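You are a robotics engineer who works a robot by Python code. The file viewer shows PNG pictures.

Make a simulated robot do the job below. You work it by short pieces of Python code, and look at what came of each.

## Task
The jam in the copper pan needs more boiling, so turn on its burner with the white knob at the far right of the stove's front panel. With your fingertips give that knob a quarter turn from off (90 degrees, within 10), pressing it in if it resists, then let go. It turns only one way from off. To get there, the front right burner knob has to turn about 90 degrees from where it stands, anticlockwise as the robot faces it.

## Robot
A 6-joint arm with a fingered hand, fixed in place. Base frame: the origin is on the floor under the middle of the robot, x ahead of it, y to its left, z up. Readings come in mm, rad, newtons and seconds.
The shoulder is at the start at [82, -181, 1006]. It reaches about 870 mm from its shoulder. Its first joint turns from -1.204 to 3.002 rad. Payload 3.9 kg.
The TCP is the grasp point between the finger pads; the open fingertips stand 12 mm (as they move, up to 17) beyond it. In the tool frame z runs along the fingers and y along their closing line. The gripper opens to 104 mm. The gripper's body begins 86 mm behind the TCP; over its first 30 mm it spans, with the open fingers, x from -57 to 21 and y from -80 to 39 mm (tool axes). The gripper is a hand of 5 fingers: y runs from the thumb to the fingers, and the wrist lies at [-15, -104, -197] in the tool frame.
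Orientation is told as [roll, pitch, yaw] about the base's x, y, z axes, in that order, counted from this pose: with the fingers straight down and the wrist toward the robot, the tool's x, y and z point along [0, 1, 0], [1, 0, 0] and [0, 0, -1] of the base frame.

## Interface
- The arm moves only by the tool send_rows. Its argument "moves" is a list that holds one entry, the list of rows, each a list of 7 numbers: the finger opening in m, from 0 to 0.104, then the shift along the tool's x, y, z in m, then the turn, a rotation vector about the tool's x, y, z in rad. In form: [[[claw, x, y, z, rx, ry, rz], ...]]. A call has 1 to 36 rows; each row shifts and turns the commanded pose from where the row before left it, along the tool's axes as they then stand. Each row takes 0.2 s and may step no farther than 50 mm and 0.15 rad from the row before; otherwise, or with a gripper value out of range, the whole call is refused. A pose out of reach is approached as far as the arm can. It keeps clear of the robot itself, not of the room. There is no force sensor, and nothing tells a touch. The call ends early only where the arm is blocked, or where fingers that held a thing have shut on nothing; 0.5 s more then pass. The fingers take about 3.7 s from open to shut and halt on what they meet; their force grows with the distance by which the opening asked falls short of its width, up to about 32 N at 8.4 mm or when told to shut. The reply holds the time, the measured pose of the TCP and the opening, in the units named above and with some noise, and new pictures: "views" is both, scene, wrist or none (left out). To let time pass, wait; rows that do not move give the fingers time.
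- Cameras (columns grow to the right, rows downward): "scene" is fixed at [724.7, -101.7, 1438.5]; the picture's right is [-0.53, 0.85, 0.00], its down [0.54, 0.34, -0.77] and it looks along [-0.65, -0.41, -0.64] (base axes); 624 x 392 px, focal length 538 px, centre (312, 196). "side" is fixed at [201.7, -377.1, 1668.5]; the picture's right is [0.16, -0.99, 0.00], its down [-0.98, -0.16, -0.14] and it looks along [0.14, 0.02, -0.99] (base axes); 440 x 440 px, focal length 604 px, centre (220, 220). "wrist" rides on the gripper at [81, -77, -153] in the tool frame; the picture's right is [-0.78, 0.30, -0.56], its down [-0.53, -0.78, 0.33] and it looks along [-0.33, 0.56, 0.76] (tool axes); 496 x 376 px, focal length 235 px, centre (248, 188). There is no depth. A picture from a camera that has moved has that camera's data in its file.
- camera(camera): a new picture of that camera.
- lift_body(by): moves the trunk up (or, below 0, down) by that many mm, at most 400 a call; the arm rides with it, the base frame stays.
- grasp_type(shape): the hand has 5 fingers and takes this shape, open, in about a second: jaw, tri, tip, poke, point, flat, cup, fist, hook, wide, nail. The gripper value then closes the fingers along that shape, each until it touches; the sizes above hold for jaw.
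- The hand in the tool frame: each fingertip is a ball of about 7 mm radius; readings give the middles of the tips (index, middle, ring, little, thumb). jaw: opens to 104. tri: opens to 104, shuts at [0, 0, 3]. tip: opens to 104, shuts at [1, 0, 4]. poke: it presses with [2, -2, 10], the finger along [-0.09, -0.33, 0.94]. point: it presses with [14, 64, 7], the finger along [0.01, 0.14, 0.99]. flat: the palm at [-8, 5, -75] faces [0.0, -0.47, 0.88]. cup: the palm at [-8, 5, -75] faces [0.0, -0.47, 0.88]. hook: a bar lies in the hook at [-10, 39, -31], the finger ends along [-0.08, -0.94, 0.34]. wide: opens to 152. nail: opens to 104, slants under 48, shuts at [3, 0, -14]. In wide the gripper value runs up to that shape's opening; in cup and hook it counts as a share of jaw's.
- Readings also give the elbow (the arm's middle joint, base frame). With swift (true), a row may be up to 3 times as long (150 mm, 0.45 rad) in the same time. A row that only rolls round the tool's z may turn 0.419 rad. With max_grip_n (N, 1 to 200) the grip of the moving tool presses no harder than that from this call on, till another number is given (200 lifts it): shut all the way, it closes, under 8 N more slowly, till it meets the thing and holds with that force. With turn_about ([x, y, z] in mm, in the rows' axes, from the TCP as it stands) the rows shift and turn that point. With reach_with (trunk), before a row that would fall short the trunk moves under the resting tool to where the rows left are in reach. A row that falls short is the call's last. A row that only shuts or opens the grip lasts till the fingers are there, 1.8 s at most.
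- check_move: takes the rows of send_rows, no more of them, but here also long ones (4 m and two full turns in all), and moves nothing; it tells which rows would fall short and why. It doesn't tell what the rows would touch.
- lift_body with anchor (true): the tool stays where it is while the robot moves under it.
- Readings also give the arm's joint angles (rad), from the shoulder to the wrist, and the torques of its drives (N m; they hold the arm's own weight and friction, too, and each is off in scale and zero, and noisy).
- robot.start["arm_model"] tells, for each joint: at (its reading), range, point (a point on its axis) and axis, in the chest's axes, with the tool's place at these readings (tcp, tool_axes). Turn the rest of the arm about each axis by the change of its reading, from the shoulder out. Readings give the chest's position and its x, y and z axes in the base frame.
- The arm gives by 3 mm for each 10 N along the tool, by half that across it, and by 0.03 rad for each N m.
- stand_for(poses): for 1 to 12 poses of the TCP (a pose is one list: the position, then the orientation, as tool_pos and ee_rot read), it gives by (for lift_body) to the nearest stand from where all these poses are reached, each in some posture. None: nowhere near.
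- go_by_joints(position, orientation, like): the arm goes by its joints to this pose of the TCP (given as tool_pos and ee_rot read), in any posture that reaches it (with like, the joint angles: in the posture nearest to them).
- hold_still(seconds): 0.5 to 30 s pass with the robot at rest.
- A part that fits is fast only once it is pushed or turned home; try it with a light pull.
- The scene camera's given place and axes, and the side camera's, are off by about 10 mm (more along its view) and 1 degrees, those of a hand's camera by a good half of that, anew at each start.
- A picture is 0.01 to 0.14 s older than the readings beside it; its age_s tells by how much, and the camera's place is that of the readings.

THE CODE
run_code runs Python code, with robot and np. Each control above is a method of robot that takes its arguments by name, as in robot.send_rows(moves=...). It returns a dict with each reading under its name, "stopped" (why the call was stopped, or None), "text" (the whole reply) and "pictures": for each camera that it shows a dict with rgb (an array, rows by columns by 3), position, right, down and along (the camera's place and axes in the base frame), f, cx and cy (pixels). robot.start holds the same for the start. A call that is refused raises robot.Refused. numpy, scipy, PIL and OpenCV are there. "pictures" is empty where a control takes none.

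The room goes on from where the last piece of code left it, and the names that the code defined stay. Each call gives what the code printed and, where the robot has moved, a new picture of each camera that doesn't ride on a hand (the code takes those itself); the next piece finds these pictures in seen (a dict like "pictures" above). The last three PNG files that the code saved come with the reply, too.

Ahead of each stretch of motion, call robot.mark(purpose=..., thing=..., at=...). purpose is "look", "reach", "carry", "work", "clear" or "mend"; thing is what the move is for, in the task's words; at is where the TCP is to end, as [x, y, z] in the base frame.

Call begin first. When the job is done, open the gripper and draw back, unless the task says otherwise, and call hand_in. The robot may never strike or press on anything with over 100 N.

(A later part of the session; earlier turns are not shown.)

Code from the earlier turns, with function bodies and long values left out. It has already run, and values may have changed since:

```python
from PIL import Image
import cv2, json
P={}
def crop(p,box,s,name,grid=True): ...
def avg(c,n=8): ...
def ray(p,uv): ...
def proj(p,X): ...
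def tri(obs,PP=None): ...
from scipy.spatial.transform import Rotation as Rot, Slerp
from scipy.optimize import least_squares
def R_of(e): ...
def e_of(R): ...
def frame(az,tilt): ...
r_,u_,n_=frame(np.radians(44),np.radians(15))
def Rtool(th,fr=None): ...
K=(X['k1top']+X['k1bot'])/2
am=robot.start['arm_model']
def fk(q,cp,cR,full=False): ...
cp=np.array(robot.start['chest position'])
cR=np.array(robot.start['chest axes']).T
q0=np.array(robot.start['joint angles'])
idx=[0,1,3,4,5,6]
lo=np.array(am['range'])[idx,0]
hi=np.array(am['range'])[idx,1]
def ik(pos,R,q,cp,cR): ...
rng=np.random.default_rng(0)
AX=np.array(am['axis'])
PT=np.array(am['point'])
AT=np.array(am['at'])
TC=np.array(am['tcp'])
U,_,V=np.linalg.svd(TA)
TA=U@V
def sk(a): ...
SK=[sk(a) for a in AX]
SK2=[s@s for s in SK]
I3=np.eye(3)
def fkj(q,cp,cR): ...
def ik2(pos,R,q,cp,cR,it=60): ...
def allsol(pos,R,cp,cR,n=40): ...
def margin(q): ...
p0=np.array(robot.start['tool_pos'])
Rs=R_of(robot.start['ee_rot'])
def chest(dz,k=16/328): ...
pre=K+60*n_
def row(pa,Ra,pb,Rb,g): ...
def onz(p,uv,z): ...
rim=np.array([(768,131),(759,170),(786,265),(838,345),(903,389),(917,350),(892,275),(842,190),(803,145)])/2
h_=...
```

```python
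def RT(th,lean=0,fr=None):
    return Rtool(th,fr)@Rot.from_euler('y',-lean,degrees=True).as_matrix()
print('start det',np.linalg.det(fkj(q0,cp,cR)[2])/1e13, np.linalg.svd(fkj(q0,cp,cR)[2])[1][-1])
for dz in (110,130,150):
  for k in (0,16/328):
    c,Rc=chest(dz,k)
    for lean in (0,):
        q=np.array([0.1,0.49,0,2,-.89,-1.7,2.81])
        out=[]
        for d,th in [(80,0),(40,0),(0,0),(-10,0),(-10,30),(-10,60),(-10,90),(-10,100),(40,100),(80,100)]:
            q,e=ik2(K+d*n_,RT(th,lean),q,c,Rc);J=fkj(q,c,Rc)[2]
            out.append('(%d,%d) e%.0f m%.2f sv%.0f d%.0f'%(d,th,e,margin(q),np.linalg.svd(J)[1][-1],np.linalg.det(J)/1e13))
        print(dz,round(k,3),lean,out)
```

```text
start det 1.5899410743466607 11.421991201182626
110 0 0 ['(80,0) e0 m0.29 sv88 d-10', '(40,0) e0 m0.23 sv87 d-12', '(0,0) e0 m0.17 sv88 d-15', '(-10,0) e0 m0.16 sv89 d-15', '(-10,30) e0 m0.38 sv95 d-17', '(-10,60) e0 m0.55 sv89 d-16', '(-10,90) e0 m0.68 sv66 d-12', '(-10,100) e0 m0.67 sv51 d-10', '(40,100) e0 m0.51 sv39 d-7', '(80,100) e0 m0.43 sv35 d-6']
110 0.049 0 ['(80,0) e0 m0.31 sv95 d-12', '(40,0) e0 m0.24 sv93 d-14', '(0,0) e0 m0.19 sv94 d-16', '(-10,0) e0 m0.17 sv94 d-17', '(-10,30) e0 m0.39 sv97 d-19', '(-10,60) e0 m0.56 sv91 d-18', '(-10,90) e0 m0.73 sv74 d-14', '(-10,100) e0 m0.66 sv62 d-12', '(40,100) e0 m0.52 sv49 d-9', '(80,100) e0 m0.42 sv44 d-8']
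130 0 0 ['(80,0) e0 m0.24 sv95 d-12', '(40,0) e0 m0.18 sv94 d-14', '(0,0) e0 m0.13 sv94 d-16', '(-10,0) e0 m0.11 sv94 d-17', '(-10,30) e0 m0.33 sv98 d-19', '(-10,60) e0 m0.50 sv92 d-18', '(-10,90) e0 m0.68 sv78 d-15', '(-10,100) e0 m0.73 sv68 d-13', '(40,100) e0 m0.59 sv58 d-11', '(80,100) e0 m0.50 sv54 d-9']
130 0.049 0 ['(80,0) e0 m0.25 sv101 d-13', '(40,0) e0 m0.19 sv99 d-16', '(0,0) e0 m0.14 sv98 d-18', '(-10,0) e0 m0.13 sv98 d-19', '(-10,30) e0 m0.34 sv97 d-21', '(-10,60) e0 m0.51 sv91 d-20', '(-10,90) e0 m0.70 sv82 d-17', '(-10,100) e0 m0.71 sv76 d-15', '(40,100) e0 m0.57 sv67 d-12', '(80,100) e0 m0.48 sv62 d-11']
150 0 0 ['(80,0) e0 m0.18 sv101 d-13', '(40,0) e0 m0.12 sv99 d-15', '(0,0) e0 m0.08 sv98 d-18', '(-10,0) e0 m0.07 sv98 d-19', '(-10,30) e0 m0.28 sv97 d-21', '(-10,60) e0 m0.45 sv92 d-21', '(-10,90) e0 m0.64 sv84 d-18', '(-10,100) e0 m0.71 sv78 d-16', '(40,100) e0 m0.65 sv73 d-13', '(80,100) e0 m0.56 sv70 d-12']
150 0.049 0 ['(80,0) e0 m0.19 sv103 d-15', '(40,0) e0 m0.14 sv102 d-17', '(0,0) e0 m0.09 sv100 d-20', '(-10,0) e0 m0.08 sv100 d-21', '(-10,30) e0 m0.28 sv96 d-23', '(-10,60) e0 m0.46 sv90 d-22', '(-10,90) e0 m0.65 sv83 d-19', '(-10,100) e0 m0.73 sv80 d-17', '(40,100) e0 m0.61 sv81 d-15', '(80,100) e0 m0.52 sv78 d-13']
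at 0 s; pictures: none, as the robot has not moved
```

```python
HP=np.array([[6,66,10],[-28,66,7],[-50,64,-12],[0,-67,9],[-58,39,-100],[24,39,-100],[-58,-80,-100],[24,-80,-100],[81,-77,-153],[-15,-104,-197]],float)
def clear_stove(pts):
    d=(pts-K)@h_   # in front of knob faces
    lim=np.interp(pts[:,2],[800,840,940,1000],[45,25,25,-30])
    return d-lim
def plan(qa,qb,c,Rc,N=24,M=4,wj=60):
    S=np.linspace(0,1,N+1);B=np.stack([np.sin(np.pi*(m+1)*S) for m in range(M)],1)
    def path(x):
        Q=qa[None]*(1-S[:,None])+qb[None]*S[:,None];Q[:,idx]+=B@x.reshape(M,6);return Q
    def f(x):
        Q=path(x);res=[];prev=None
        for q in Q:
            p,R,J,pts=fkj(q,c,Rc);H=HP@R.T+p
            res+=list(3*np.minimum(clear_stove(H),0))
            res+=list(800*np.minimum(q[idx]-lo-.08,0))+list(800*np.minimum(hi-q[idx]-.08,0))
            cam=Rc.T@(H[8]-c);res.append(2*min(np.linalg.norm(np.maximum(np.abs(cam-[0,0,-50])-[130,130,200],0))-90,0))
            res.append(2*min(np.linalg.norm(H[8]-pts[1])-150,0))
            if prev is not None: res+=list(p-prev[0])+list(120*cv2.Rodrigues(R@prev[1].T)[0].ravel())+list(wj*(q-prev[2]))
            prev=(p,R,q)
        return np.array(res)
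    s=least_squares(f,np.zeros(M*6),max_nfev=40);return path(s.x)
c,Rc=chest(120)
qs,e=ik2(p0+[0,0,120],Rs,q0,c,Rc)
qg,e=ik2(pre,Rtool(0),np.array([0.1,0.49,0,2,-.89,-1.7,2.81]),c,Rc)
Q=plan(qs,qg,c,Rc)
for q in Q:
    p,R,J,pts=fkj(q,c,Rc);print(q[idx].round(2),p.round(),R[:,2].round(2),'det %.1f'%(np.linalg.det(J)/1e13),'clr %.0f'%clear_stove(HP@R.T+p).min(),(R@HP[8]+p).round())
```

```text
[ 1.35  1.96  2.31  2.18 -1.73  0.67] [ 257. -356. 1233.] [ 0.01 -0.03 -1.  ] det 2.2 clr 171 [ 180. -270. 1383.]
[ 1.28  1.91  2.34  2.08 -1.76  0.77] [ 275. -362. 1219.] [-0.03 -0.04 -1.  ] det 1.8 clr 154 [ 211. -268. 1370.]
[ 1.22  1.86  2.37  1.99 -1.79  0.86] [ 292. -367. 1204.] [-0.05 -0.04 -1.  ] det 1.4 clr 138 [ 239. -267. 1356.]
[ 1.15  1.82  2.39  1.89 -1.81  0.96] [ 309. -372. 1190.] [-0.07 -0.05 -1.  ] det 1.2 clr 124 [ 266. -266. 1342.]
[ 1.08  1.78  2.41  1.8  -1.83  1.04] [ 325. -375. 1176.] [-0.08 -0.04 -1.  ] det 1.0 clr 111 [ 291. -266. 1327.]
[ 1.01  1.74  2.42  1.71 -1.85  1.13] [ 341. -379. 1161.] [-0.07 -0.04 -1.  ] det 0.9 clr 99 [ 315. -268. 1312.]
[ 0.93  1.7   2.43  1.62 -1.86  1.21] [ 356. -383. 1145.] [-0.07 -0.03 -1.  ] det 0.9 clr 87 [ 337. -270. 1297.]
[ 0.86  1.66  2.43  1.52 -1.87  1.28] [ 372. -388. 1129.] [-0.06 -0.02 -1.  ] det 0.9 clr 75 [ 359. -275. 1281.]
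[ 0.78  1.62  2.43  1.42 -1.88  1.36] [ 387. -393. 1113.] [-0.04 -0.01 -1.  ] det 1.0 clr 64 [ 380. -280. 1264.]
[ 0.7   1.57  2.43  1.3  -1.89  1.43] [ 401. -399. 1095.] [-0.01 -0.01 -1.  ] det 1.0 clr 52 [ 399. -286. 1247.]
[ 0.62  1.51  2.43  1.17 -1.9   1.49] [ 416. -406. 1077.] [ 0.03 -0.01 -1.  ] det 1.1 clr 39 [ 415. -293. 1228.]
[ 0.54  1.45  2.43  1.02 -1.91  1.55] [ 429. -413. 1058.] [ 0.09 -0.02 -1.  ] det 1.1 clr 25 [ 428. -299. 1210.]
[ 0.46  1.37  2.43  0.85 -1.92  1.6 ] [ 440. -419. 1041.] [ 0.15 -0.03 -0.99] det 1.0 clr 13 [ 437. -304. 1191.]
[ 0.39  1.28  2.44  0.67 -1.93  1.65] [ 448. -424. 1024.] [ 0.23 -0.05 -0.97] det 0.9 clr 4 [ 442. -308. 1174.]
[ 0.33  1.19  2.44  0.47 -1.93  1.69] [ 453. -428. 1010.] [ 0.32 -0.07 -0.94] det 0.6 clr -2 [ 441. -312. 1159.]
[ 0.26  1.08  2.44  0.27 -1.93  1.73] [ 454. -432.  998.] [ 0.41 -0.1  -0.91] det 0.0 clr -3 [ 436. -315. 1146.]
[ 0.21  0.97  2.44  0.06 -1.92  1.77] [ 449. -437.  988.] [ 0.5  -0.14 -0.85] det -0.8 clr -1 [ 427. -319. 1134.]
[ 0.16  0.86  2.44 -0.13 -1.91  1.82] [ 441. -443.  979.] [ 0.57 -0.19 -0.8 ] det -1.8 clr -1 [ 415. -323. 1123.]
[ 0.12  0.75  2.42 -0.32 -1.88  1.88] [ 429. -450.  970.] [ 0.63 -0.26 -0.73] det -2.9 clr -0 [ 402. -327. 1112.]
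[ 0.08  0.65  2.39 -0.49 -1.85  1.96] [ 416. -456.  961.] [ 0.67 -0.34 -0.66] det -4.2 clr 0 [ 389. -331. 1100.]
[ 0.05  0.57  2.35 -0.64 -1.82  2.08] [ 404. -462.  950.] [ 0.69 -0.42 -0.59] det -5.6 clr 0 [ 378. -334. 1087.]
[ 0.02  0.49  2.29 -0.77 -1.79  2.21] [ 393. -468.  937.] [ 0.69 -0.5  -0.52] det -7.2 clr -0 [ 367. -336. 1070.]
[-0.01  0.43  2.23 -0.87 -1.75  2.38] [ 384. -472.  922.] [ 0.69 -0.58 -0.44] det -9.1 clr 3 [ 357. -337. 1052.]
[-0.03  0.38  2.15 -0.97 -1.71  2.56] [ 376. -475.  905.] [ 0.68 -0.64 -0.35] det -11.2 clr 12 [ 347. -335. 1030.]
[-0.06  0.33  2.08 -1.05 -1.67  2.76] [ 368. -476.  887.] [ 0.67 -0.69 -0.26] det -13.5 clr 22 [ 336. -331. 1005.]
at 0 s; pictures: none, as the robot has not moved
```

```python
robot.mark(purpose='reach',thing='white knob at the far right (front right burner knob)',at=[float(x) for x in K-5*n_])
r=robot.lift_body(by=120);print(r['text'])
r=robot.grasp_type(shape='tri');print(r['text'])
W1=avg('wrist',3)
im=Image.fromarray(W1['rgb']); im.resize((im.width*2,im.height*2),Image.LANCZOS).save('w.png')
```

```text
t: 2.0
tool_pos: [213.5, -356.9, 1256.1]
ee_rot: [-0.002, -0.113, -0.001]
opening: 103.7
shape: jaw
fingertips: [[5.4, 57.7, 3.5], [-10.8, 59.0, 4.6], [-27.9, 58.3, 0.7], [-42.3, 56.7, -19.1], [-0.1, -59.2, 1.5]]
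joint angles: [1.482, 1.84, 0.0, 2.327, 2.175, -1.843, 0.754]
joint torques: [-0.97, 3.11, 0.15, -4.32, -0.97, 0.7, -0.06]
elbow: [-39.6, -498.2, 1187.1]
trunk travel left (down, up): [-250.0, 208.0]
chest position: [1.1, -5.2, 1145.0]
chest axes: [[0.9935, 0.0005, -0.1138], [0.0, 1.0, 0.004], [0.1138, -0.004, 0.9935]]
the hand was carried 41.0 mm aside
t: 2.9
tool_pos: [212.7, -356.4, 1257.3]
ee_rot: [-0.002, -0.113, -0.001]
opening: 102.5
shape: tri
fingertips: [[7.7, 57.8, 2.6], [-8.6, 58.7, 4.1], [-24.2, -7.1, -52.9], [-37.4, -9.6, -56.7], [0.2, -59.8, 2.4]]
joint angles: [1.482, 1.841, 0.0, 2.325, 2.175, -1.843, 0.75]
joint torques: [-0.46, 3.09, 0.08, -4.26, -1.06, 0.61, -0.04]
elbow: [-39.7, -500.4, 1188.5]
trunk travel left (down, up): [-250.0, 208.0]
chest position: [0.7, -4.2, 1144.7]
chest axes: [[0.9936, 0.0004, -0.1131], [0.0, 1.0, 0.0037], [0.1131, -0.0037, 0.9936]]
at 3 s; pictures: scene, side, w.png
```

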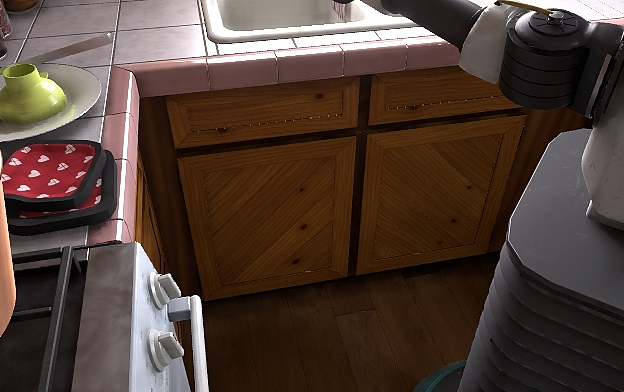

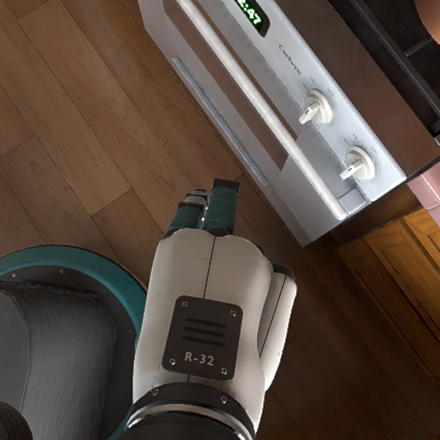

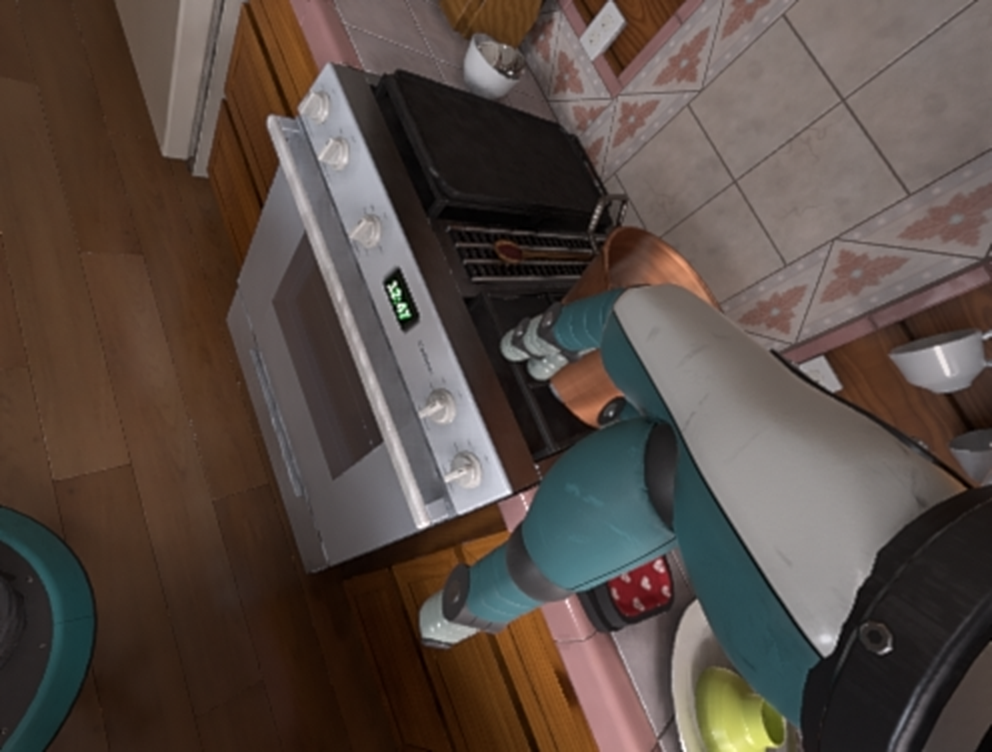

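```python
def state(r): return np.array(r['tool_pos']),R_of(r['ee_rot']),np.array(r['joint angles']),np.array(r['chest position']),np.array(r['chest axes']).T
p1,R1,q1,c,Rc=state(r);S1=(p1,R1)
print(fkj(q1,c,Rc)[0],p1)
q=np.array([0.1,0.49,0,2,-.89,-1.7,2.81])
for d,th in [(80,0),(40,0),(0,0),(-10,0),(-10,30),(-10,60),(-10,90),(-10,100),(40,100),(80,100)]:
    q,e=ik2(K+d*n_,RT(th),q,c,Rc);J=fkj(q,c,Rc)[2]
    print(d,th,q[idx].round(2),'e%.0f m%.2f sv%.0f'%(e,margin(q),np.linalg.svd(J)[1][-1]))
qg,e=ik2(pre,Rtool(0),np.array([0.1,0.49,0,2,-.89,-1.7,2.81]),c,Rc)
def show(Q):
  for q in Q:
    p,R,J,pts=fkj(q,c,Rc);print(q[idx].round(2),p.round(),R[:,2].round(2),'det %.1f'%(np.linalg.det(J)/1e13),'clr %.0f'%clear_stove(HP@R.T+p).min(),(R@HP[8]+p).round())
print('linear');show([q1*(1-s)+qg*s for s in np.linspace(0,1,13)])
Q=plan(q1,qg,c,Rc);print('plan');show(Q)
poses=[(p1,R1)]+[fkj(q,c,Rc)[:2] for q in Q[1:]]
rows=[row(*poses[i],*poses[i+1],.104-.064*(i+1)/24) for i in range(24)]
print(np.array(rows))
print(robot.check_move(moves=[rows])['text'])
```

```text
[ 212.63  -353.064 1260.087] [ 212.7 -356.4 1257.3]
80 0 [-0.07  0.24  2.03 -1.12 -1.63  2.73] e0 m0.28 sv104
40 0 [-0.01  0.32  1.91 -1.04 -1.61  2.78] e0 m0.22 sv103
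0 0 [ 0.06  0.38  1.78 -0.98 -1.57  2.84] e0 m0.17 sv101
-10 0 [ 0.08  0.39  1.75 -0.97 -1.56  2.85] e0 m0.15 sv100
-10 30 [-0.03  0.44  1.66 -1.23 -1.4   2.64] e0 m0.36 sv96
-10 60 [-0.16  0.57  1.62 -1.42 -1.26  2.46] e0 m0.54 sv89
-10 90 [-0.32  0.76  1.63 -1.52 -1.13  2.27] e0 m0.73 sv81
-10 100 [-0.39  0.85  1.64 -1.53 -1.1   2.2 ] e0 m0.77 sv78
40 100 [-0.52  0.86  1.81 -1.5  -1.21  2.12] e0 m0.63 sv76
80 100 [-0.61  0.84  1.93 -1.52 -1.27  2.06] e0 m0.54 sv70
linear
[ 1.48  1.84  2.33  2.17 -1.84  0.75] [ 213. -353. 1260.] [ 0.12 -0.01 -0.99] det 0.8 clr 205 [ 119. -271. 1403.]
[ 1.36  1.71  2.3   1.9  -1.82  0.92] [ 276. -370. 1270.] [ 0.2   0.07 -0.98] det 0.3 clr 148 [ 185. -287. 1413.]
[ 1.23  1.58  2.27  1.63 -1.81  1.08] [ 338. -387. 1269.] [ 0.29  0.14 -0.95] det -0.1 clr 95 [ 251. -305. 1416.]
[ 1.1   1.45  2.24  1.36 -1.79  1.25] [ 396. -404. 1258.] [ 0.4  0.2 -0.9] det -0.6 clr 48 [ 311. -326. 1408.]
[ 0.97  1.32  2.21  1.09 -1.77  1.42] [ 447. -422. 1235.] [ 0.51  0.23 -0.83] det -1.2 clr 4 [ 364. -348. 1388.]
[ 0.85  1.19  2.18  0.82 -1.75  1.59] [ 487. -442. 1201.] [ 0.61  0.22 -0.76] det -2.1 clr -36 [ 406. -371. 1357.]
[ 0.72  1.06  2.15  0.55 -1.73  1.75] [ 514. -462. 1157.] [ 0.71  0.16 -0.69] det -3.4 clr -67 [ 435. -392. 1315.]
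[ 0.59  0.93  2.12  0.28 -1.72  1.92] [ 525. -480. 1107.] [ 0.78  0.06 -0.62] det -5.2 clr -83 [ 449. -407. 1264.]
[ 0.47  0.8   2.09  0.01 -1.7   2.09] [ 520. -495. 1053.] [ 0.82 -0.08 -0.56] det -7.3 clr -82 [ 448. -415. 1209.]
[ 0.34  0.67  2.06 -0.27 -1.68  2.25] [ 499. -504. 1000.] [ 0.83 -0.25 -0.5 ] det -9.7 clr -75 [ 434. -412. 1152.]
[ 0.21  0.55  2.03 -0.54 -1.66  2.42] [ 463. -505.  952.] [ 0.8  -0.42 -0.44] det -12.2 clr -76 [ 408. -397. 1097.]
[ 0.09  0.42  2.   -0.81 -1.64  2.59] [ 418. -496.  914.] [ 0.74 -0.57 -0.36] det -14.5 clr -36 [ 374. -370. 1048.]
[-0.04  0.29  1.97 -1.08 -1.63  2.76] [ 368. -476.  887.] [ 0.67 -0.69 -0.26] det -16.6 clr 22 [ 336. -331. 1005.]
plan
[ 1.48  1.84  2.33  2.17 -1.84  0.75] [ 213. -353. 1260.] [ 0.12 -0.01 -0.99] det 0.8 clr 205 [ 119. -271. 1403.]
[ 1.4   1.81  2.35  2.08 -1.87  0.84] [ 232. -362. 1248.] [ 0.07 -0.02 -1.  ] det 0.6 clr 184 [ 154. -270. 1394.]
[ 1.31  1.78  2.37  1.98 -1.9   0.92] [ 251. -370. 1235.] [ 0.04 -0.03 -1.  ] det 0.6 clr 165 [ 187. -270. 1382.]
[ 1.23  1.75  2.39  1.88 -1.92  1.  ] [ 269. -377. 1222.] [ 0.02 -0.04 -1.  ] det 0.6 clr 148 [ 218. -270. 1370.]
[ 1.14  1.73  2.41  1.78 -1.93  1.08] [ 287. -383. 1208.] [ 0.   -0.04 -1.  ] det 0.6 clr 133 [ 247. -272. 1356.]
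[ 1.05  1.71  2.42  1.69 -1.93  1.16] [ 305. -389. 1194.] [ 0.   -0.04 -1.  ] det 0.7 clr 119 [ 274. -275. 1342.]
[ 0.95  1.69  2.43  1.59 -1.92  1.24] [ 322. -395. 1180.] [ 0.01 -0.04 -1.  ] det 0.9 clr 105 [ 300. -278. 1328.]
[ 0.85  1.67  2.43  1.48 -1.92  1.32] [ 340. -402. 1165.] [ 0.02 -0.05 -1.  ] det 1.2 clr 91 [ 325. -284. 1312.]
[ 0.76  1.65  2.43  1.37 -1.91  1.41] [ 356. -410. 1149.] [ 0.04 -0.05 -1.  ] det 1.4 clr 76 [ 348. -290. 1295.]
[ 0.65  1.62  2.43  1.24 -1.91  1.49] [ 372. -419. 1132.] [ 0.08 -0.07 -0.99] det 1.7 clr 59 [ 369. -297. 1277.]
[ 0.55  1.59  2.43  1.1  -1.91  1.58] [ 387. -429. 1115.] [ 0.12 -0.09 -0.99] det 1.9 clr 42 [ 387. -305. 1258.]
[ 0.46  1.54  2.43  0.94 -1.92  1.66] [ 400. -438. 1097.] [ 0.17 -0.12 -0.98] det 2.1 clr 27 [ 401. -312. 1238.]
[ 0.36  1.48  2.43  0.77 -1.92  1.74] [ 411. -446. 1079.] [ 0.24 -0.15 -0.96] det 2.1 clr 15 [ 411. -318. 1219.]
[ 0.28  1.4   2.43  0.59 -1.93  1.8 ] [ 419. -451. 1061.] [ 0.31 -0.17 -0.93] det 2.0 clr 7 [ 415. -323. 1200.]
[ 0.2   1.31  2.43  0.4  -1.93  1.86] [ 423. -455. 1043.] [ 0.4  -0.19 -0.9 ] det 1.6 clr 3 [ 414. -327. 1182.]
[ 0.13  1.2   2.43  0.21 -1.92  1.91] [ 424. -458. 1027.] [ 0.48 -0.21 -0.85] det 0.9 clr 3 [ 407. -331. 1166.]
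[ 0.08  1.07  2.42  0.02 -1.9   1.95] [ 421. -461. 1011.] [ 0.55 -0.23 -0.8 ] det -0.1 clr 7 [ 398. -334. 1150.]
[ 0.04  0.95  2.4  -0.16 -1.87  1.99] [ 414. -464.  997.] [ 0.62 -0.26 -0.74] det -1.3 clr 13 [ 387. -338. 1135.]
[ 0.01  0.82  2.38 -0.33 -1.84  2.04] [ 406. -468.  982.] [ 0.67 -0.31 -0.68] det -2.8 clr 16 [ 375. -342. 1120.]
[-0.01  0.71  2.34 -0.49 -1.8   2.11] [ 398. -472.  968.] [ 0.7  -0.37 -0.61] det -4.5 clr 9 [ 365. -344. 1104.]
[-0.03  0.6   2.28 -0.63 -1.76  2.19] [ 389. -475.  953.] [ 0.72 -0.43 -0.55] det -6.5 clr 1 [ 357. -346. 1088.]
[-0.04  0.5   2.22 -0.76 -1.72  2.31] [ 382. -478.  937.] [ 0.72 -0.5  -0.48] det -8.6 clr -0 [ 350. -346. 1069.]
[-0.04  0.42  2.14 -0.87 -1.69  2.44] [ 376. -480.  921.] [ 0.71 -0.57 -0.41] det -11.0 clr 2 [ 345. -344. 1050.]
[-0.04  0.35  2.06 -0.98 -1.65  2.59] [ 372. -479.  904.] [ 0.69 -0.64 -0.34] det -13.7 clr 12 [ 340. -340. 1028.]
[-0.04  0.29  1.97 -1.08 -1.63  2.76] [ 368. -476.  887.] [ 0.67 -0.69 -0.26] det -16.6 clr 22 [ 336. -331. 1005.]
[[ 0.101 -0.006  0.018  0.012  0.039 -0.021  0.105]
 [ 0.099 -0.006  0.018  0.014  0.031 -0.017  0.101]
 [ 0.096 -0.003  0.019  0.014  0.02  -0.013  0.095]
 [ 0.093  0.     0.018  0.014  0.01  -0.007  0.09 ]
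 [ 0.091  0.002  0.018  0.014  0.002 -0.002  0.086]
 [ 0.088  0.003  0.018  0.015 -0.005  0.003  0.085]
 [ 0.085  0.004  0.018  0.016 -0.013  0.006  0.086]
 [ 0.083  0.004  0.018  0.017 -0.022  0.008  0.089]
 [ 0.08   0.004  0.017  0.018 -0.034  0.012  0.09 ]
 [ 0.077  0.004  0.015  0.019 -0.045  0.018  0.089]
 [ 0.075  0.004  0.012  0.02  -0.054  0.029  0.086]
 [ 0.072  0.003  0.009  0.02  -0.059  0.044  0.082]
 [ 0.069  0.002  0.004  0.02  -0.058  0.06   0.079]
 [ 0.067 -0.002  0.     0.018 -0.053  0.074  0.081]
 [ 0.064 -0.006 -0.002  0.016 -0.049  0.082  0.086]
 [ 0.061 -0.01  -0.003  0.012 -0.047  0.084  0.093]
 [ 0.059 -0.013 -0.002  0.009 -0.05   0.08   0.101]
 [ 0.056 -0.015 -0.     0.007 -0.056  0.073  0.105]
 [ 0.053 -0.016  0.001  0.005 -0.063  0.066  0.106]
 [ 0.051 -0.017  0.002  0.005 -0.07   0.063  0.104]
 [ 0.048 -0.017  0.002  0.005 -0.073  0.064  0.099]
 [ 0.045 -0.017  0.002  0.005 -0.072  0.069  0.092]
 [ 0.043 -0.017  0.001  0.004 -0.067  0.076  0.083]
 [ 0.04  -0.018 -0.001  0.001 -0.057  0.081  0.071]]
every row is in reach
fingertips at the last pose, as now bent (base frame): [[332.0, -519.0, 898.0], [329.0, -517.0, 881.0], [335.0, -429.0, 880.0], [332.0, -423.0, 870.0], [415.0, -435.0, 890.0]]
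at 3 s; pictures: scene, side
```

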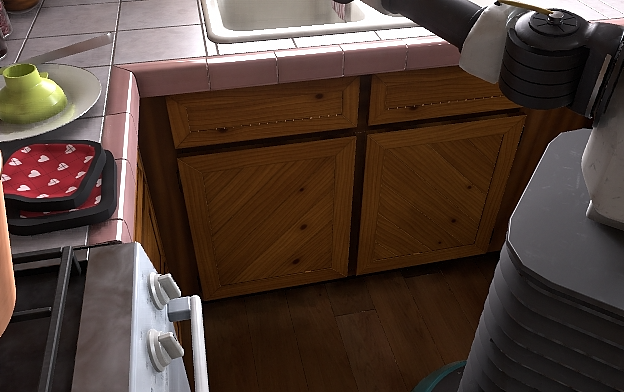

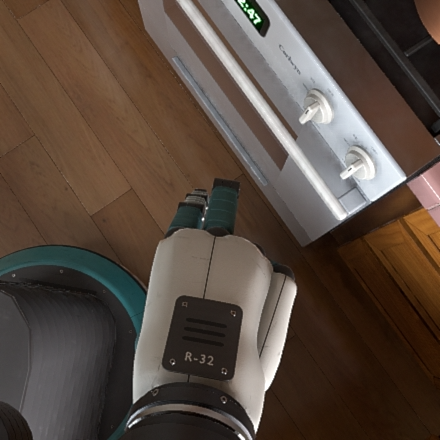

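```python
ext=[row(pre,Rtool(0),K-8*n_,Rtool(0),.04),[.04,0,0,0,0,0,-1.75],[.04,0,0,-.09,0,0,0]]
t=robot.check_move(moves=[rows+ext])['text'];print(t)
if 'every row is in reach' in t:
    robot.mark(purpose='reach',thing='white knob at the far right (front right burner knob)',at=[float(x) for x in pre])
    r=robot.send_rows(moves=[rows]);print(r['text'],r['stopped'])
    W2=avg('wrist',4);SC2=avg('scene',3);SD2=avg('side',3)
    im=Image.fromarray(W2['rgb']); im.resize((im.width*2,im.height*2),Image.LANCZOS).save('w.png')
```

```text
every row is in reach
fingertips at the last pose, as now bent (base frame): [[381.0, -460.0, 950.0], [370.0, -473.0, 953.0], [301.0, -441.0, 908.0], [290.0, -446.0, 909.0], [339.0, -458.0, 839.0]]
t: 7.4
tool_pos: [399.6, -473.1, 971.3]
ee_rot: [0.886, -0.238, -1.857]
opening: 50.7
shape: tri
fingertips: [[7.5, 31.8, 3.9], [-9.0, 32.1, 4.8], [-24.8, -6.4, -55.2], [-36.2, -8.1, -61.6], [0.2, -32.6, 3.0]]
joint angles: [-0.447, 1.529, 0.0, 2.459, 0.049, -1.915, 3.002]
joint torques: [5.32, 11.19, 0.17, 2.77, -1.17, -0.61, -0.07]
elbow: [59.9, -510.6, 1113.7]
out of reach, approached as far as the arm can: row 20 (row 20: joint 6 at its end (1 is at the shoulder); short by 17.0 mm and 0.14 rad)
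joints allow a turn about the tool's z of: [0.0, -0.175]
trunk travel left (down, up): [-250.0, 208.0]
chest position: [0.1, -4.6, 1144.7]
chest axes: [[0.9935, 0.0005, -0.1139], [-0.0001, 1.0, 0.0039], [0.1139, -0.0038, 0.9935]] None
at 7 s; pictures: scene, side, w.png
```

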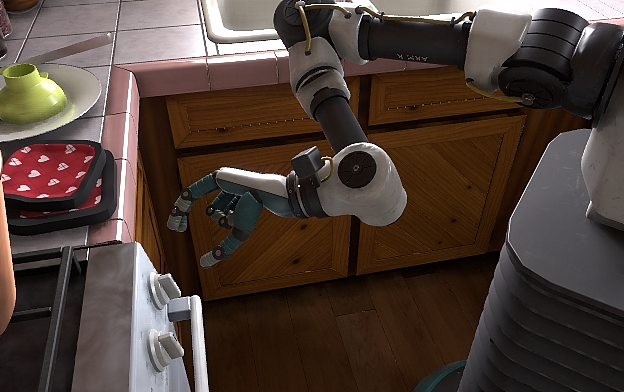

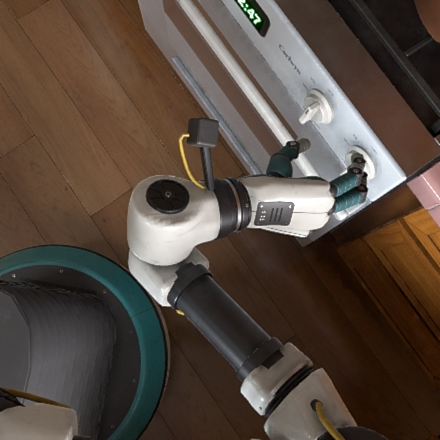

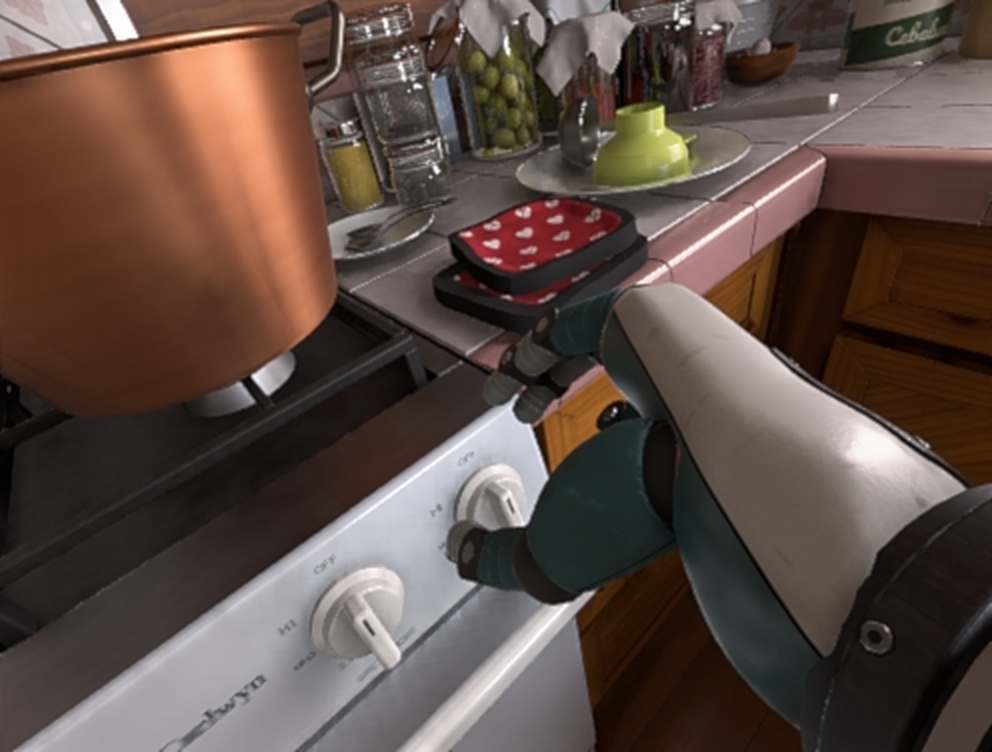

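```python
p2,R2,q2,c,Rc=state(r);S2=(p2,R2);r2=r
show([q2*(1-s)+qg*s for s in np.linspace(0,1,11)])
crop(W2,(140,215,280,345),7,'a.png')
crop(SC2,(140,170,260,290),8,'b.png')
crop(W1,(140,25,270,275),5,'c.png')
```

```text
[-0.45  1.53  2.46  0.05 -1.92  3.  ] [ 397. -471.  974.] [ 0.7  -0.37 -0.61] det 3.5 clr 15 [ 364. -343. 1110.]
[-0.41  1.4   2.41 -0.06 -1.89  2.98] [ 397. -486.  976.] [ 0.74 -0.39 -0.55] det 2.7 clr 4 [ 356. -360. 1111.]
[-0.37  1.28  2.36 -0.18 -1.86  2.95] [ 395. -501.  975.] [ 0.77 -0.41 -0.48] det 1.5 clr -7 [ 347. -374. 1108.]
[-0.32  1.16  2.31 -0.29 -1.83  2.93] [ 390. -513.  972.] [ 0.79 -0.45 -0.42] det -0.1 clr -16 [ 338. -384. 1101.]
[-0.28  1.03  2.26 -0.4  -1.8   2.9 ] [ 384. -522.  965.] [ 0.79 -0.49 -0.37] det -2.0 clr -24 [ 330. -390. 1091.]
[-0.24  0.91  2.22 -0.52 -1.77  2.88] [ 377. -527.  955.] [ 0.78 -0.53 -0.32] det -4.2 clr -22 [ 324. -392. 1078.]
[-0.2   0.78  2.17 -0.63 -1.74  2.85] [ 371. -527.  943.] [ 0.76 -0.58 -0.29] det -6.6 clr -20 [ 320. -390. 1063.]
[-0.16  0.66  2.12 -0.74 -1.71  2.83] [ 366. -522.  929.] [ 0.74 -0.61 -0.27] det -9.1 clr -18 [ 319. -382. 1048.]
[-0.12  0.53  2.07 -0.85 -1.68  2.81] [ 364. -512.  915.] [ 0.72 -0.65 -0.26] det -11.7 clr -6 [ 321. -370. 1032.]
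[-0.08  0.41  2.02 -0.97 -1.65  2.78] [ 364. -497.  900.] [ 0.69 -0.67 -0.25] det -14.2 clr 8 [ 326. -353. 1017.]
[-0.04  0.29  1.97 -1.08 -1.63  2.76] [ 368. -476.  886.] [ 0.67 -0.69 -0.26] det -16.6 clr 22 [ 335. -331. 1004.]
at 7 s; pictures: a.png, b.png, c.png
```

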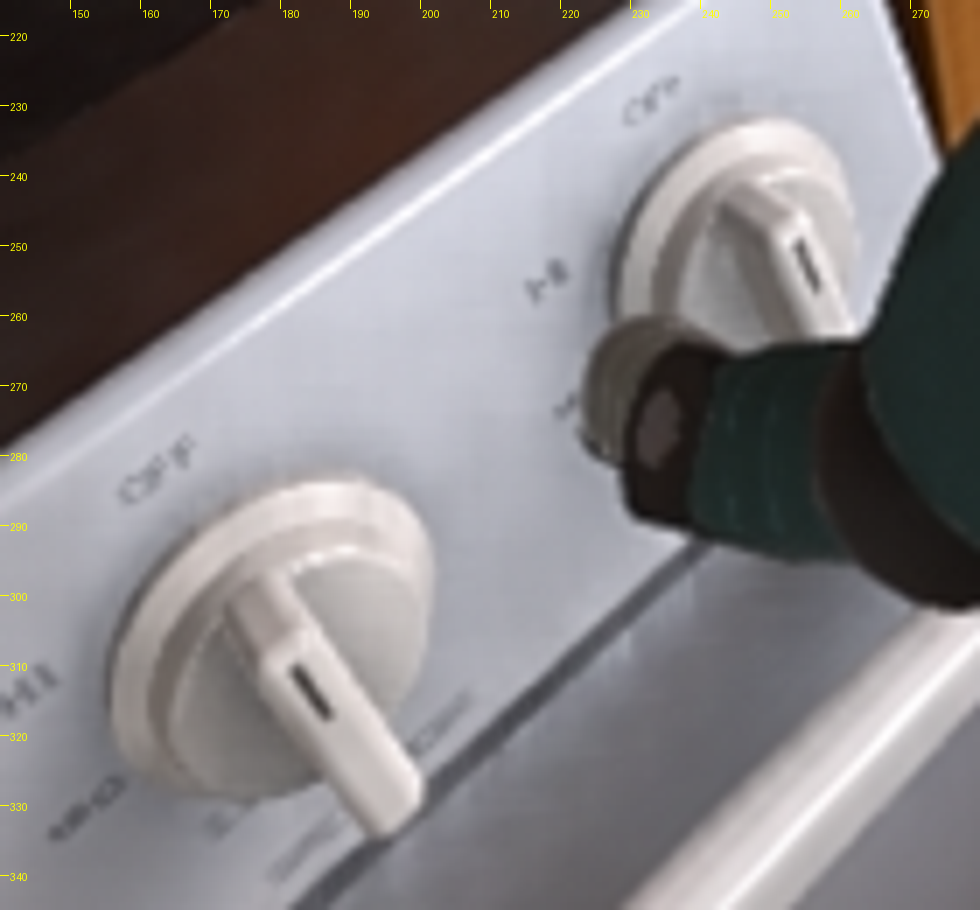

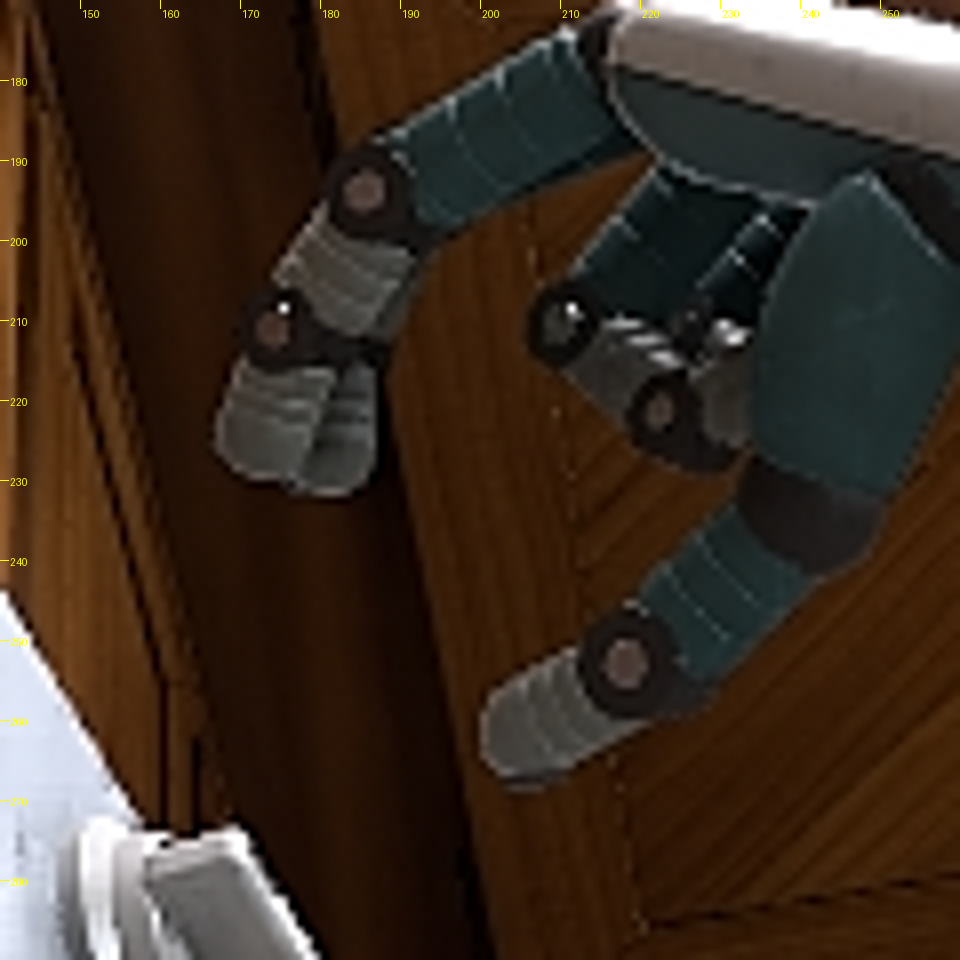

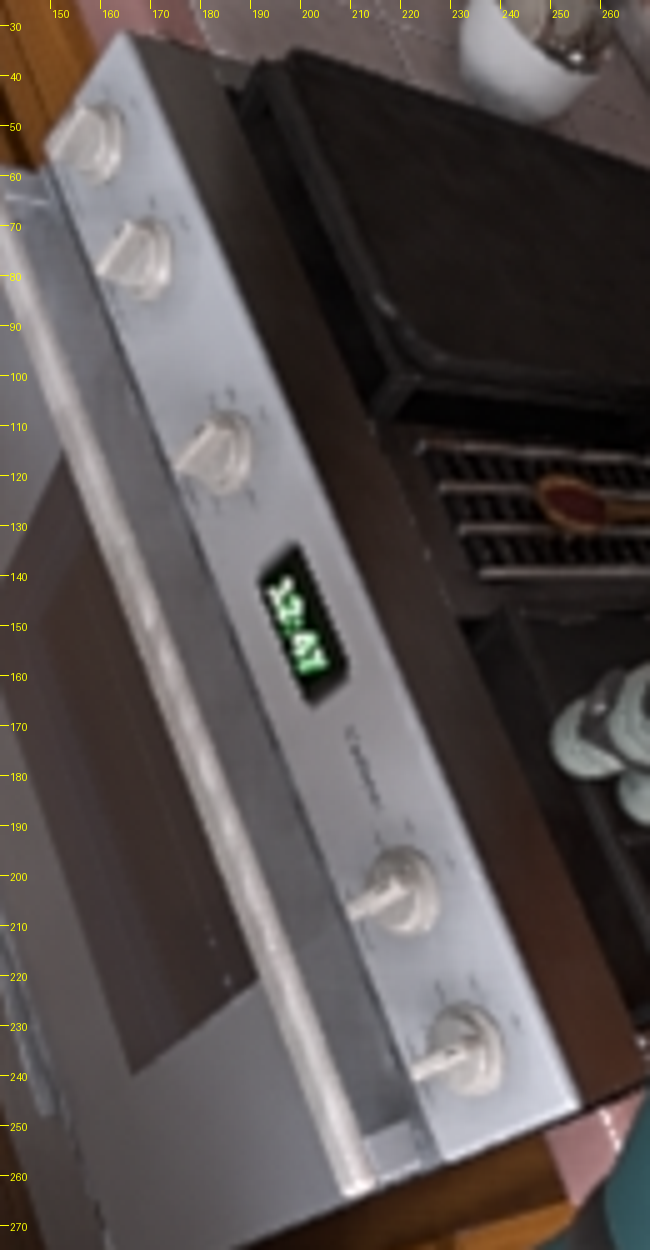

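```python
crop(W2,(215,165,295,295),8,'a.png')
crop(SD2,(260,125,380,225),8,'b.png')
VW={'scene':(P['scene'],'scene',None),'side':(P['side'],'side',None),'w0':(P['wrist'],'wrist',(p0,Rs)),'w1':(W1,'wrist',S1),'w2':(W2,'wrist',S2)}
OB={('mark',0):dict(side=(349.9,169.6),w0=(270.1,221.1),w1=(231,235.8),w2=(255.3,252.7)),
('mark',1):dict(scene=(175,337.5),side=(307,111.7),w2=(184.6,313.9)),
('top',0):dict(scene=(168.8,275.3),side=(353.3,166.7),w0=(273,220),w2=(252.9,247.3)),
('top',1):dict(scene=(170.8,334.2),side=(309.5,108),w2=(181.1,308.1)),
('bot',0):dict(scene=(180.8,294),side=(341.3,177.3),w0=(259,225.3),w1=(222.6,240)),
('bot',1):dict(scene=(183.5,353),side=(300.5,122.3),w0=(244.5,185),w1=(209.6,208),w2=(197.4,332.1)),
('root',0):dict(scene=(158.3,278.3),side=(361.8,160.7),w0=(277,218.8),w2=(245.7,241.9)),
('root',1):dict(scene=(158.5,338),side=(318,102.5),w2=(176.4,298.6)),
('off',0):dict(scene=(142.6,276.4),side=(374.4,150.6),w0=(286.7,213.5),w1=(243.2,229.4),w2=(233.1,229.4)),
('off',1):dict(scene=(141.4,335.4),side=(330.4,92.1),w1=(230,197.4),w2=(162.4,282.3)),
('hi',0):dict(scene=(147.6,301.2),side=(355,136.7),w0=(275.3,204.2),w1=(234.8,221.2),w2=(218.1,255.1)),
('hi',1):dict(scene=(147,365),side=(312.9,80.4),w1=(221.8,190.2),w2=(143.9,313.7)),
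}
ft=np.array(r2['fingertips'])
for v in ('scene','side','w2'): print(v,proj(VW[v][0],ft[[0,1,4]]@R2.T+p2))
FT=[('scene',R2@ft[0]+p2,(173.5,223.5)),('scene',R2@ft[1]+p2,(181,225.5)),('scene',R2@ft[4]+p2,(206.5,262))]
def cam(v,x):
    p,kind,_=VW[v];i={'scene':0,'side':6,'wrist':12}[kind]
    C=np.stack([p['right'],p['down'],p['along']],1);q=dict(p)
    q['position']=p['position']+C@x[i:i+3];C=C@Rot.from_rotvec(np.radians(x[i+3:i+6])).as_matrix()
    q['right'],q['down'],q['along']=C.T;return q
def model(x,name,k):
    Kc=x[18:21];rr,uu,nn=frame(np.radians(x[21]),np.radians(x[22]));sp,L,H,D,mk,ou,hr,hu=x[23:31]
    loc={'mark':(0,mk,0),'top':(0,L,0),'bot':(0,-L,0),'root':(0,L,-H),'off':(0,ou,-D),'hi':(hr,hu,-D)}[name]
    return Kc+rr*(loc[0]-k*sp)+uu*loc[1]+nn*loc[2]
def res(x):
    cs={v:cam(v,x) for v in VW};o=[]
    for (nm,k),d in OB.items():
        for v,uv in d.items(): o+=list((proj(cs[v],model(x,nm,k))-uv)/(.35 if nm=='mark' else .7))
    for v,Xp,uv in FT:o+=list((proj(cs[v],Xp)-uv)/1.)
    o+=list(x[:18]/np.r_[6,6,10,.6,.6,.6,6,6,10,.6,.6,.6,3.5,3.5,5,.4,.4,.4])
    return np.array(o)
xb=np.r_[np.zeros(18),K,44,15,95,20,15,30,10,35,-25,20]
def solve():
    global xb
    s=least_squares(res,xb);xb=s.x;sd=np.sqrt(np.diag(np.linalg.inv(s.jac.T@s.jac)))
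    print(xb[:18].reshape(3,6),xb[18:],sd[18:],np.sqrt(np.mean(s.fun**2)),np.abs(s.fun).max(),sep='\n')
solve()
```

```text
scene [[176.969 225.932]
 [183.917 228.525]
 [209.918 262.207]]
side [[355.09  154.378]
 [351.99  165.525]
 [302.929 140.773]]
w2 [[250.299 195.769]
 [264.156 205.525]
 [232.822 271.926]]
[[ 4.154  1.663 -3.052  0.054  0.018 -0.375]
 [ 0.912  0.553 -2.957  0.057 -0.019 -0.938]
 [ 3.64  -2.142 -3.33  -0.731 -0.485  0.231]]
[ 408.006 -517.105  869.311   45.457   11.616   97.55    21.222   15.909
   32.11    12.004   35.581  -31.753   18.414]
[0.732 1.202 1.809 0.312 0.882 0.716 0.459 0.51  0.588 0.528 0.735 0.427
 0.806]
0.7784005255275742
2.321899971291097
at 7 s; pictures: a.png, b.png
```

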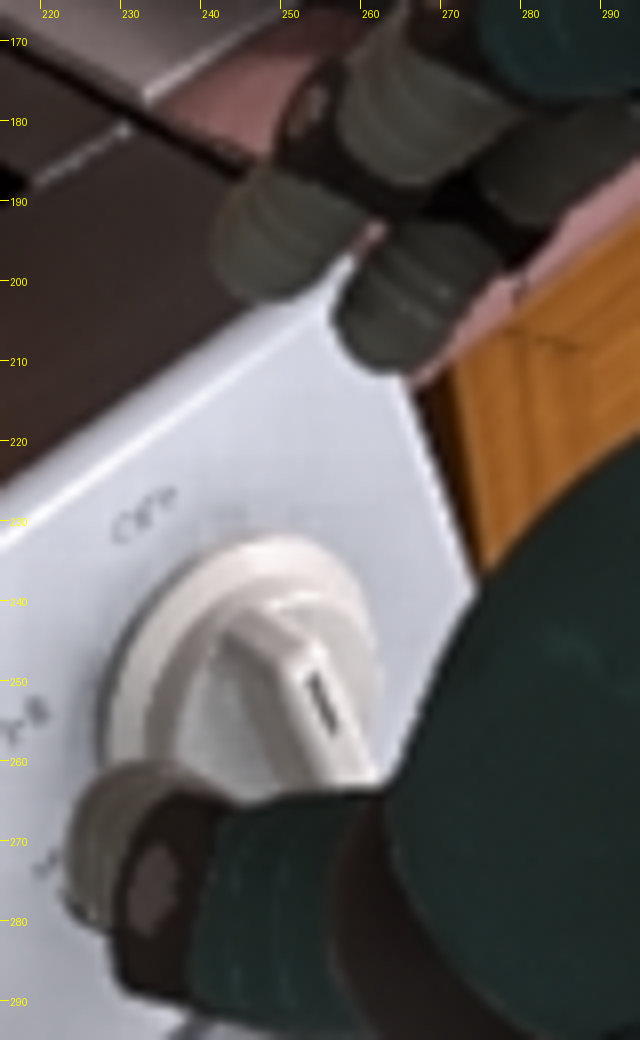

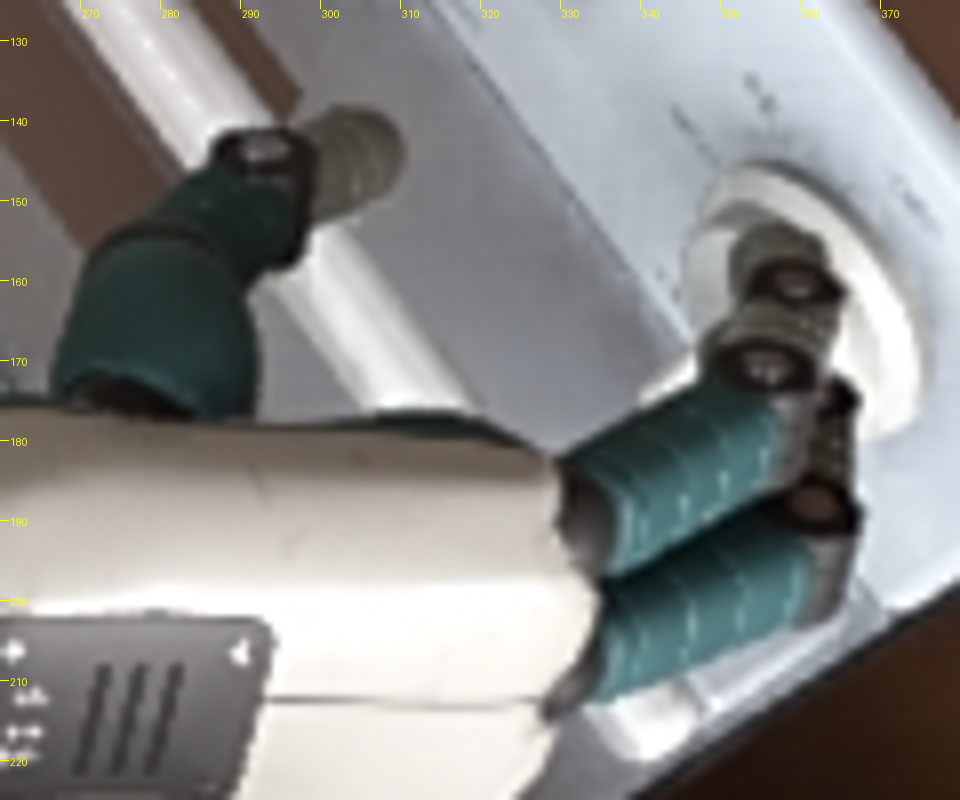

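```python
FT+=[('w2',R2@ft[0]+p2,(249.5,194.5)),('w2',R2@ft[1]+p2,(264,204)),('w2',R2@ft[4]+p2,(232,271)),('side',R2@ft[4]+p2,(303.8,144.5)),('side',R2@ft[0]+p2,(357,158.5))]
solve()
from PIL import ImageDraw
def knob_lines(x,th=0,k=0,T=4.5):
    rr,uu,nn=frame(np.radians(x[21]),np.radians(x[22]));Kc=x[18:21]-k*x[23]*rr;L,H,D=x[24:27]
    Rr=Rot.from_rotvec(nn*np.radians(th));r2_,u2_=Rr.apply(rr),Rr.apply(uu);a=np.linspace(0,2*np.pi,60)
    ls=[np.array([Kc+r2_*i*T+u2_*j*L-nn*h for i,j in [(1,1),(1,-1),(-1,-1),(-1,1),(1,1)]]) for h in (0,H)]
    ls+=[Kc+np.outer(np.cos(a),rr)*R+np.outer(np.sin(a),uu)*R-nn*h for R,h in [(L,H),(27,D-2)]]
    return ls
def overlay(p,box,s,name,ls):
    im=Image.fromarray(p['rgb']).crop(box); im=im.resize((im.width*s,im.height*s),Image.BICUBIC);d=ImageDraw.Draw(im)
    for l in ls: d.line([tuple(u) for u in (proj(p,l)-box[:2])*s],fill='red')
    im.save(name)
ls=knob_lines(xb)+knob_lines(xb,k=1)
overlay(cam('w2',xb),(140,215,280,345),7,'a.png',ls)
overlay(cam('scene',xb),(130,260,200,380),8,'b.png',ls)
overlay(cam('side',xb),(290,80,390,190),8,'c.png',ls)
```

```text
[[ 3.743  1.647 -1.894  0.034  0.035 -0.312]
 [-2.155 -3.012 -0.586 -0.085  0.177 -0.786]
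 [ 1.826 -1.694 -3.702 -0.591 -0.292  0.173]]
[ 408.541 -516.352  870.508   45.386   11.536   97.18    21.182   15.847
   32.023   12.013   35.465  -31.602   18.318]
[0.472 0.875 1.436 0.282 0.876 0.64  0.452 0.505 0.579 0.524 0.722 0.416
 0.801]
0.7916901989355691
2.619143718177465
at 7 s; pictures: a.png, b.png, c.png
```

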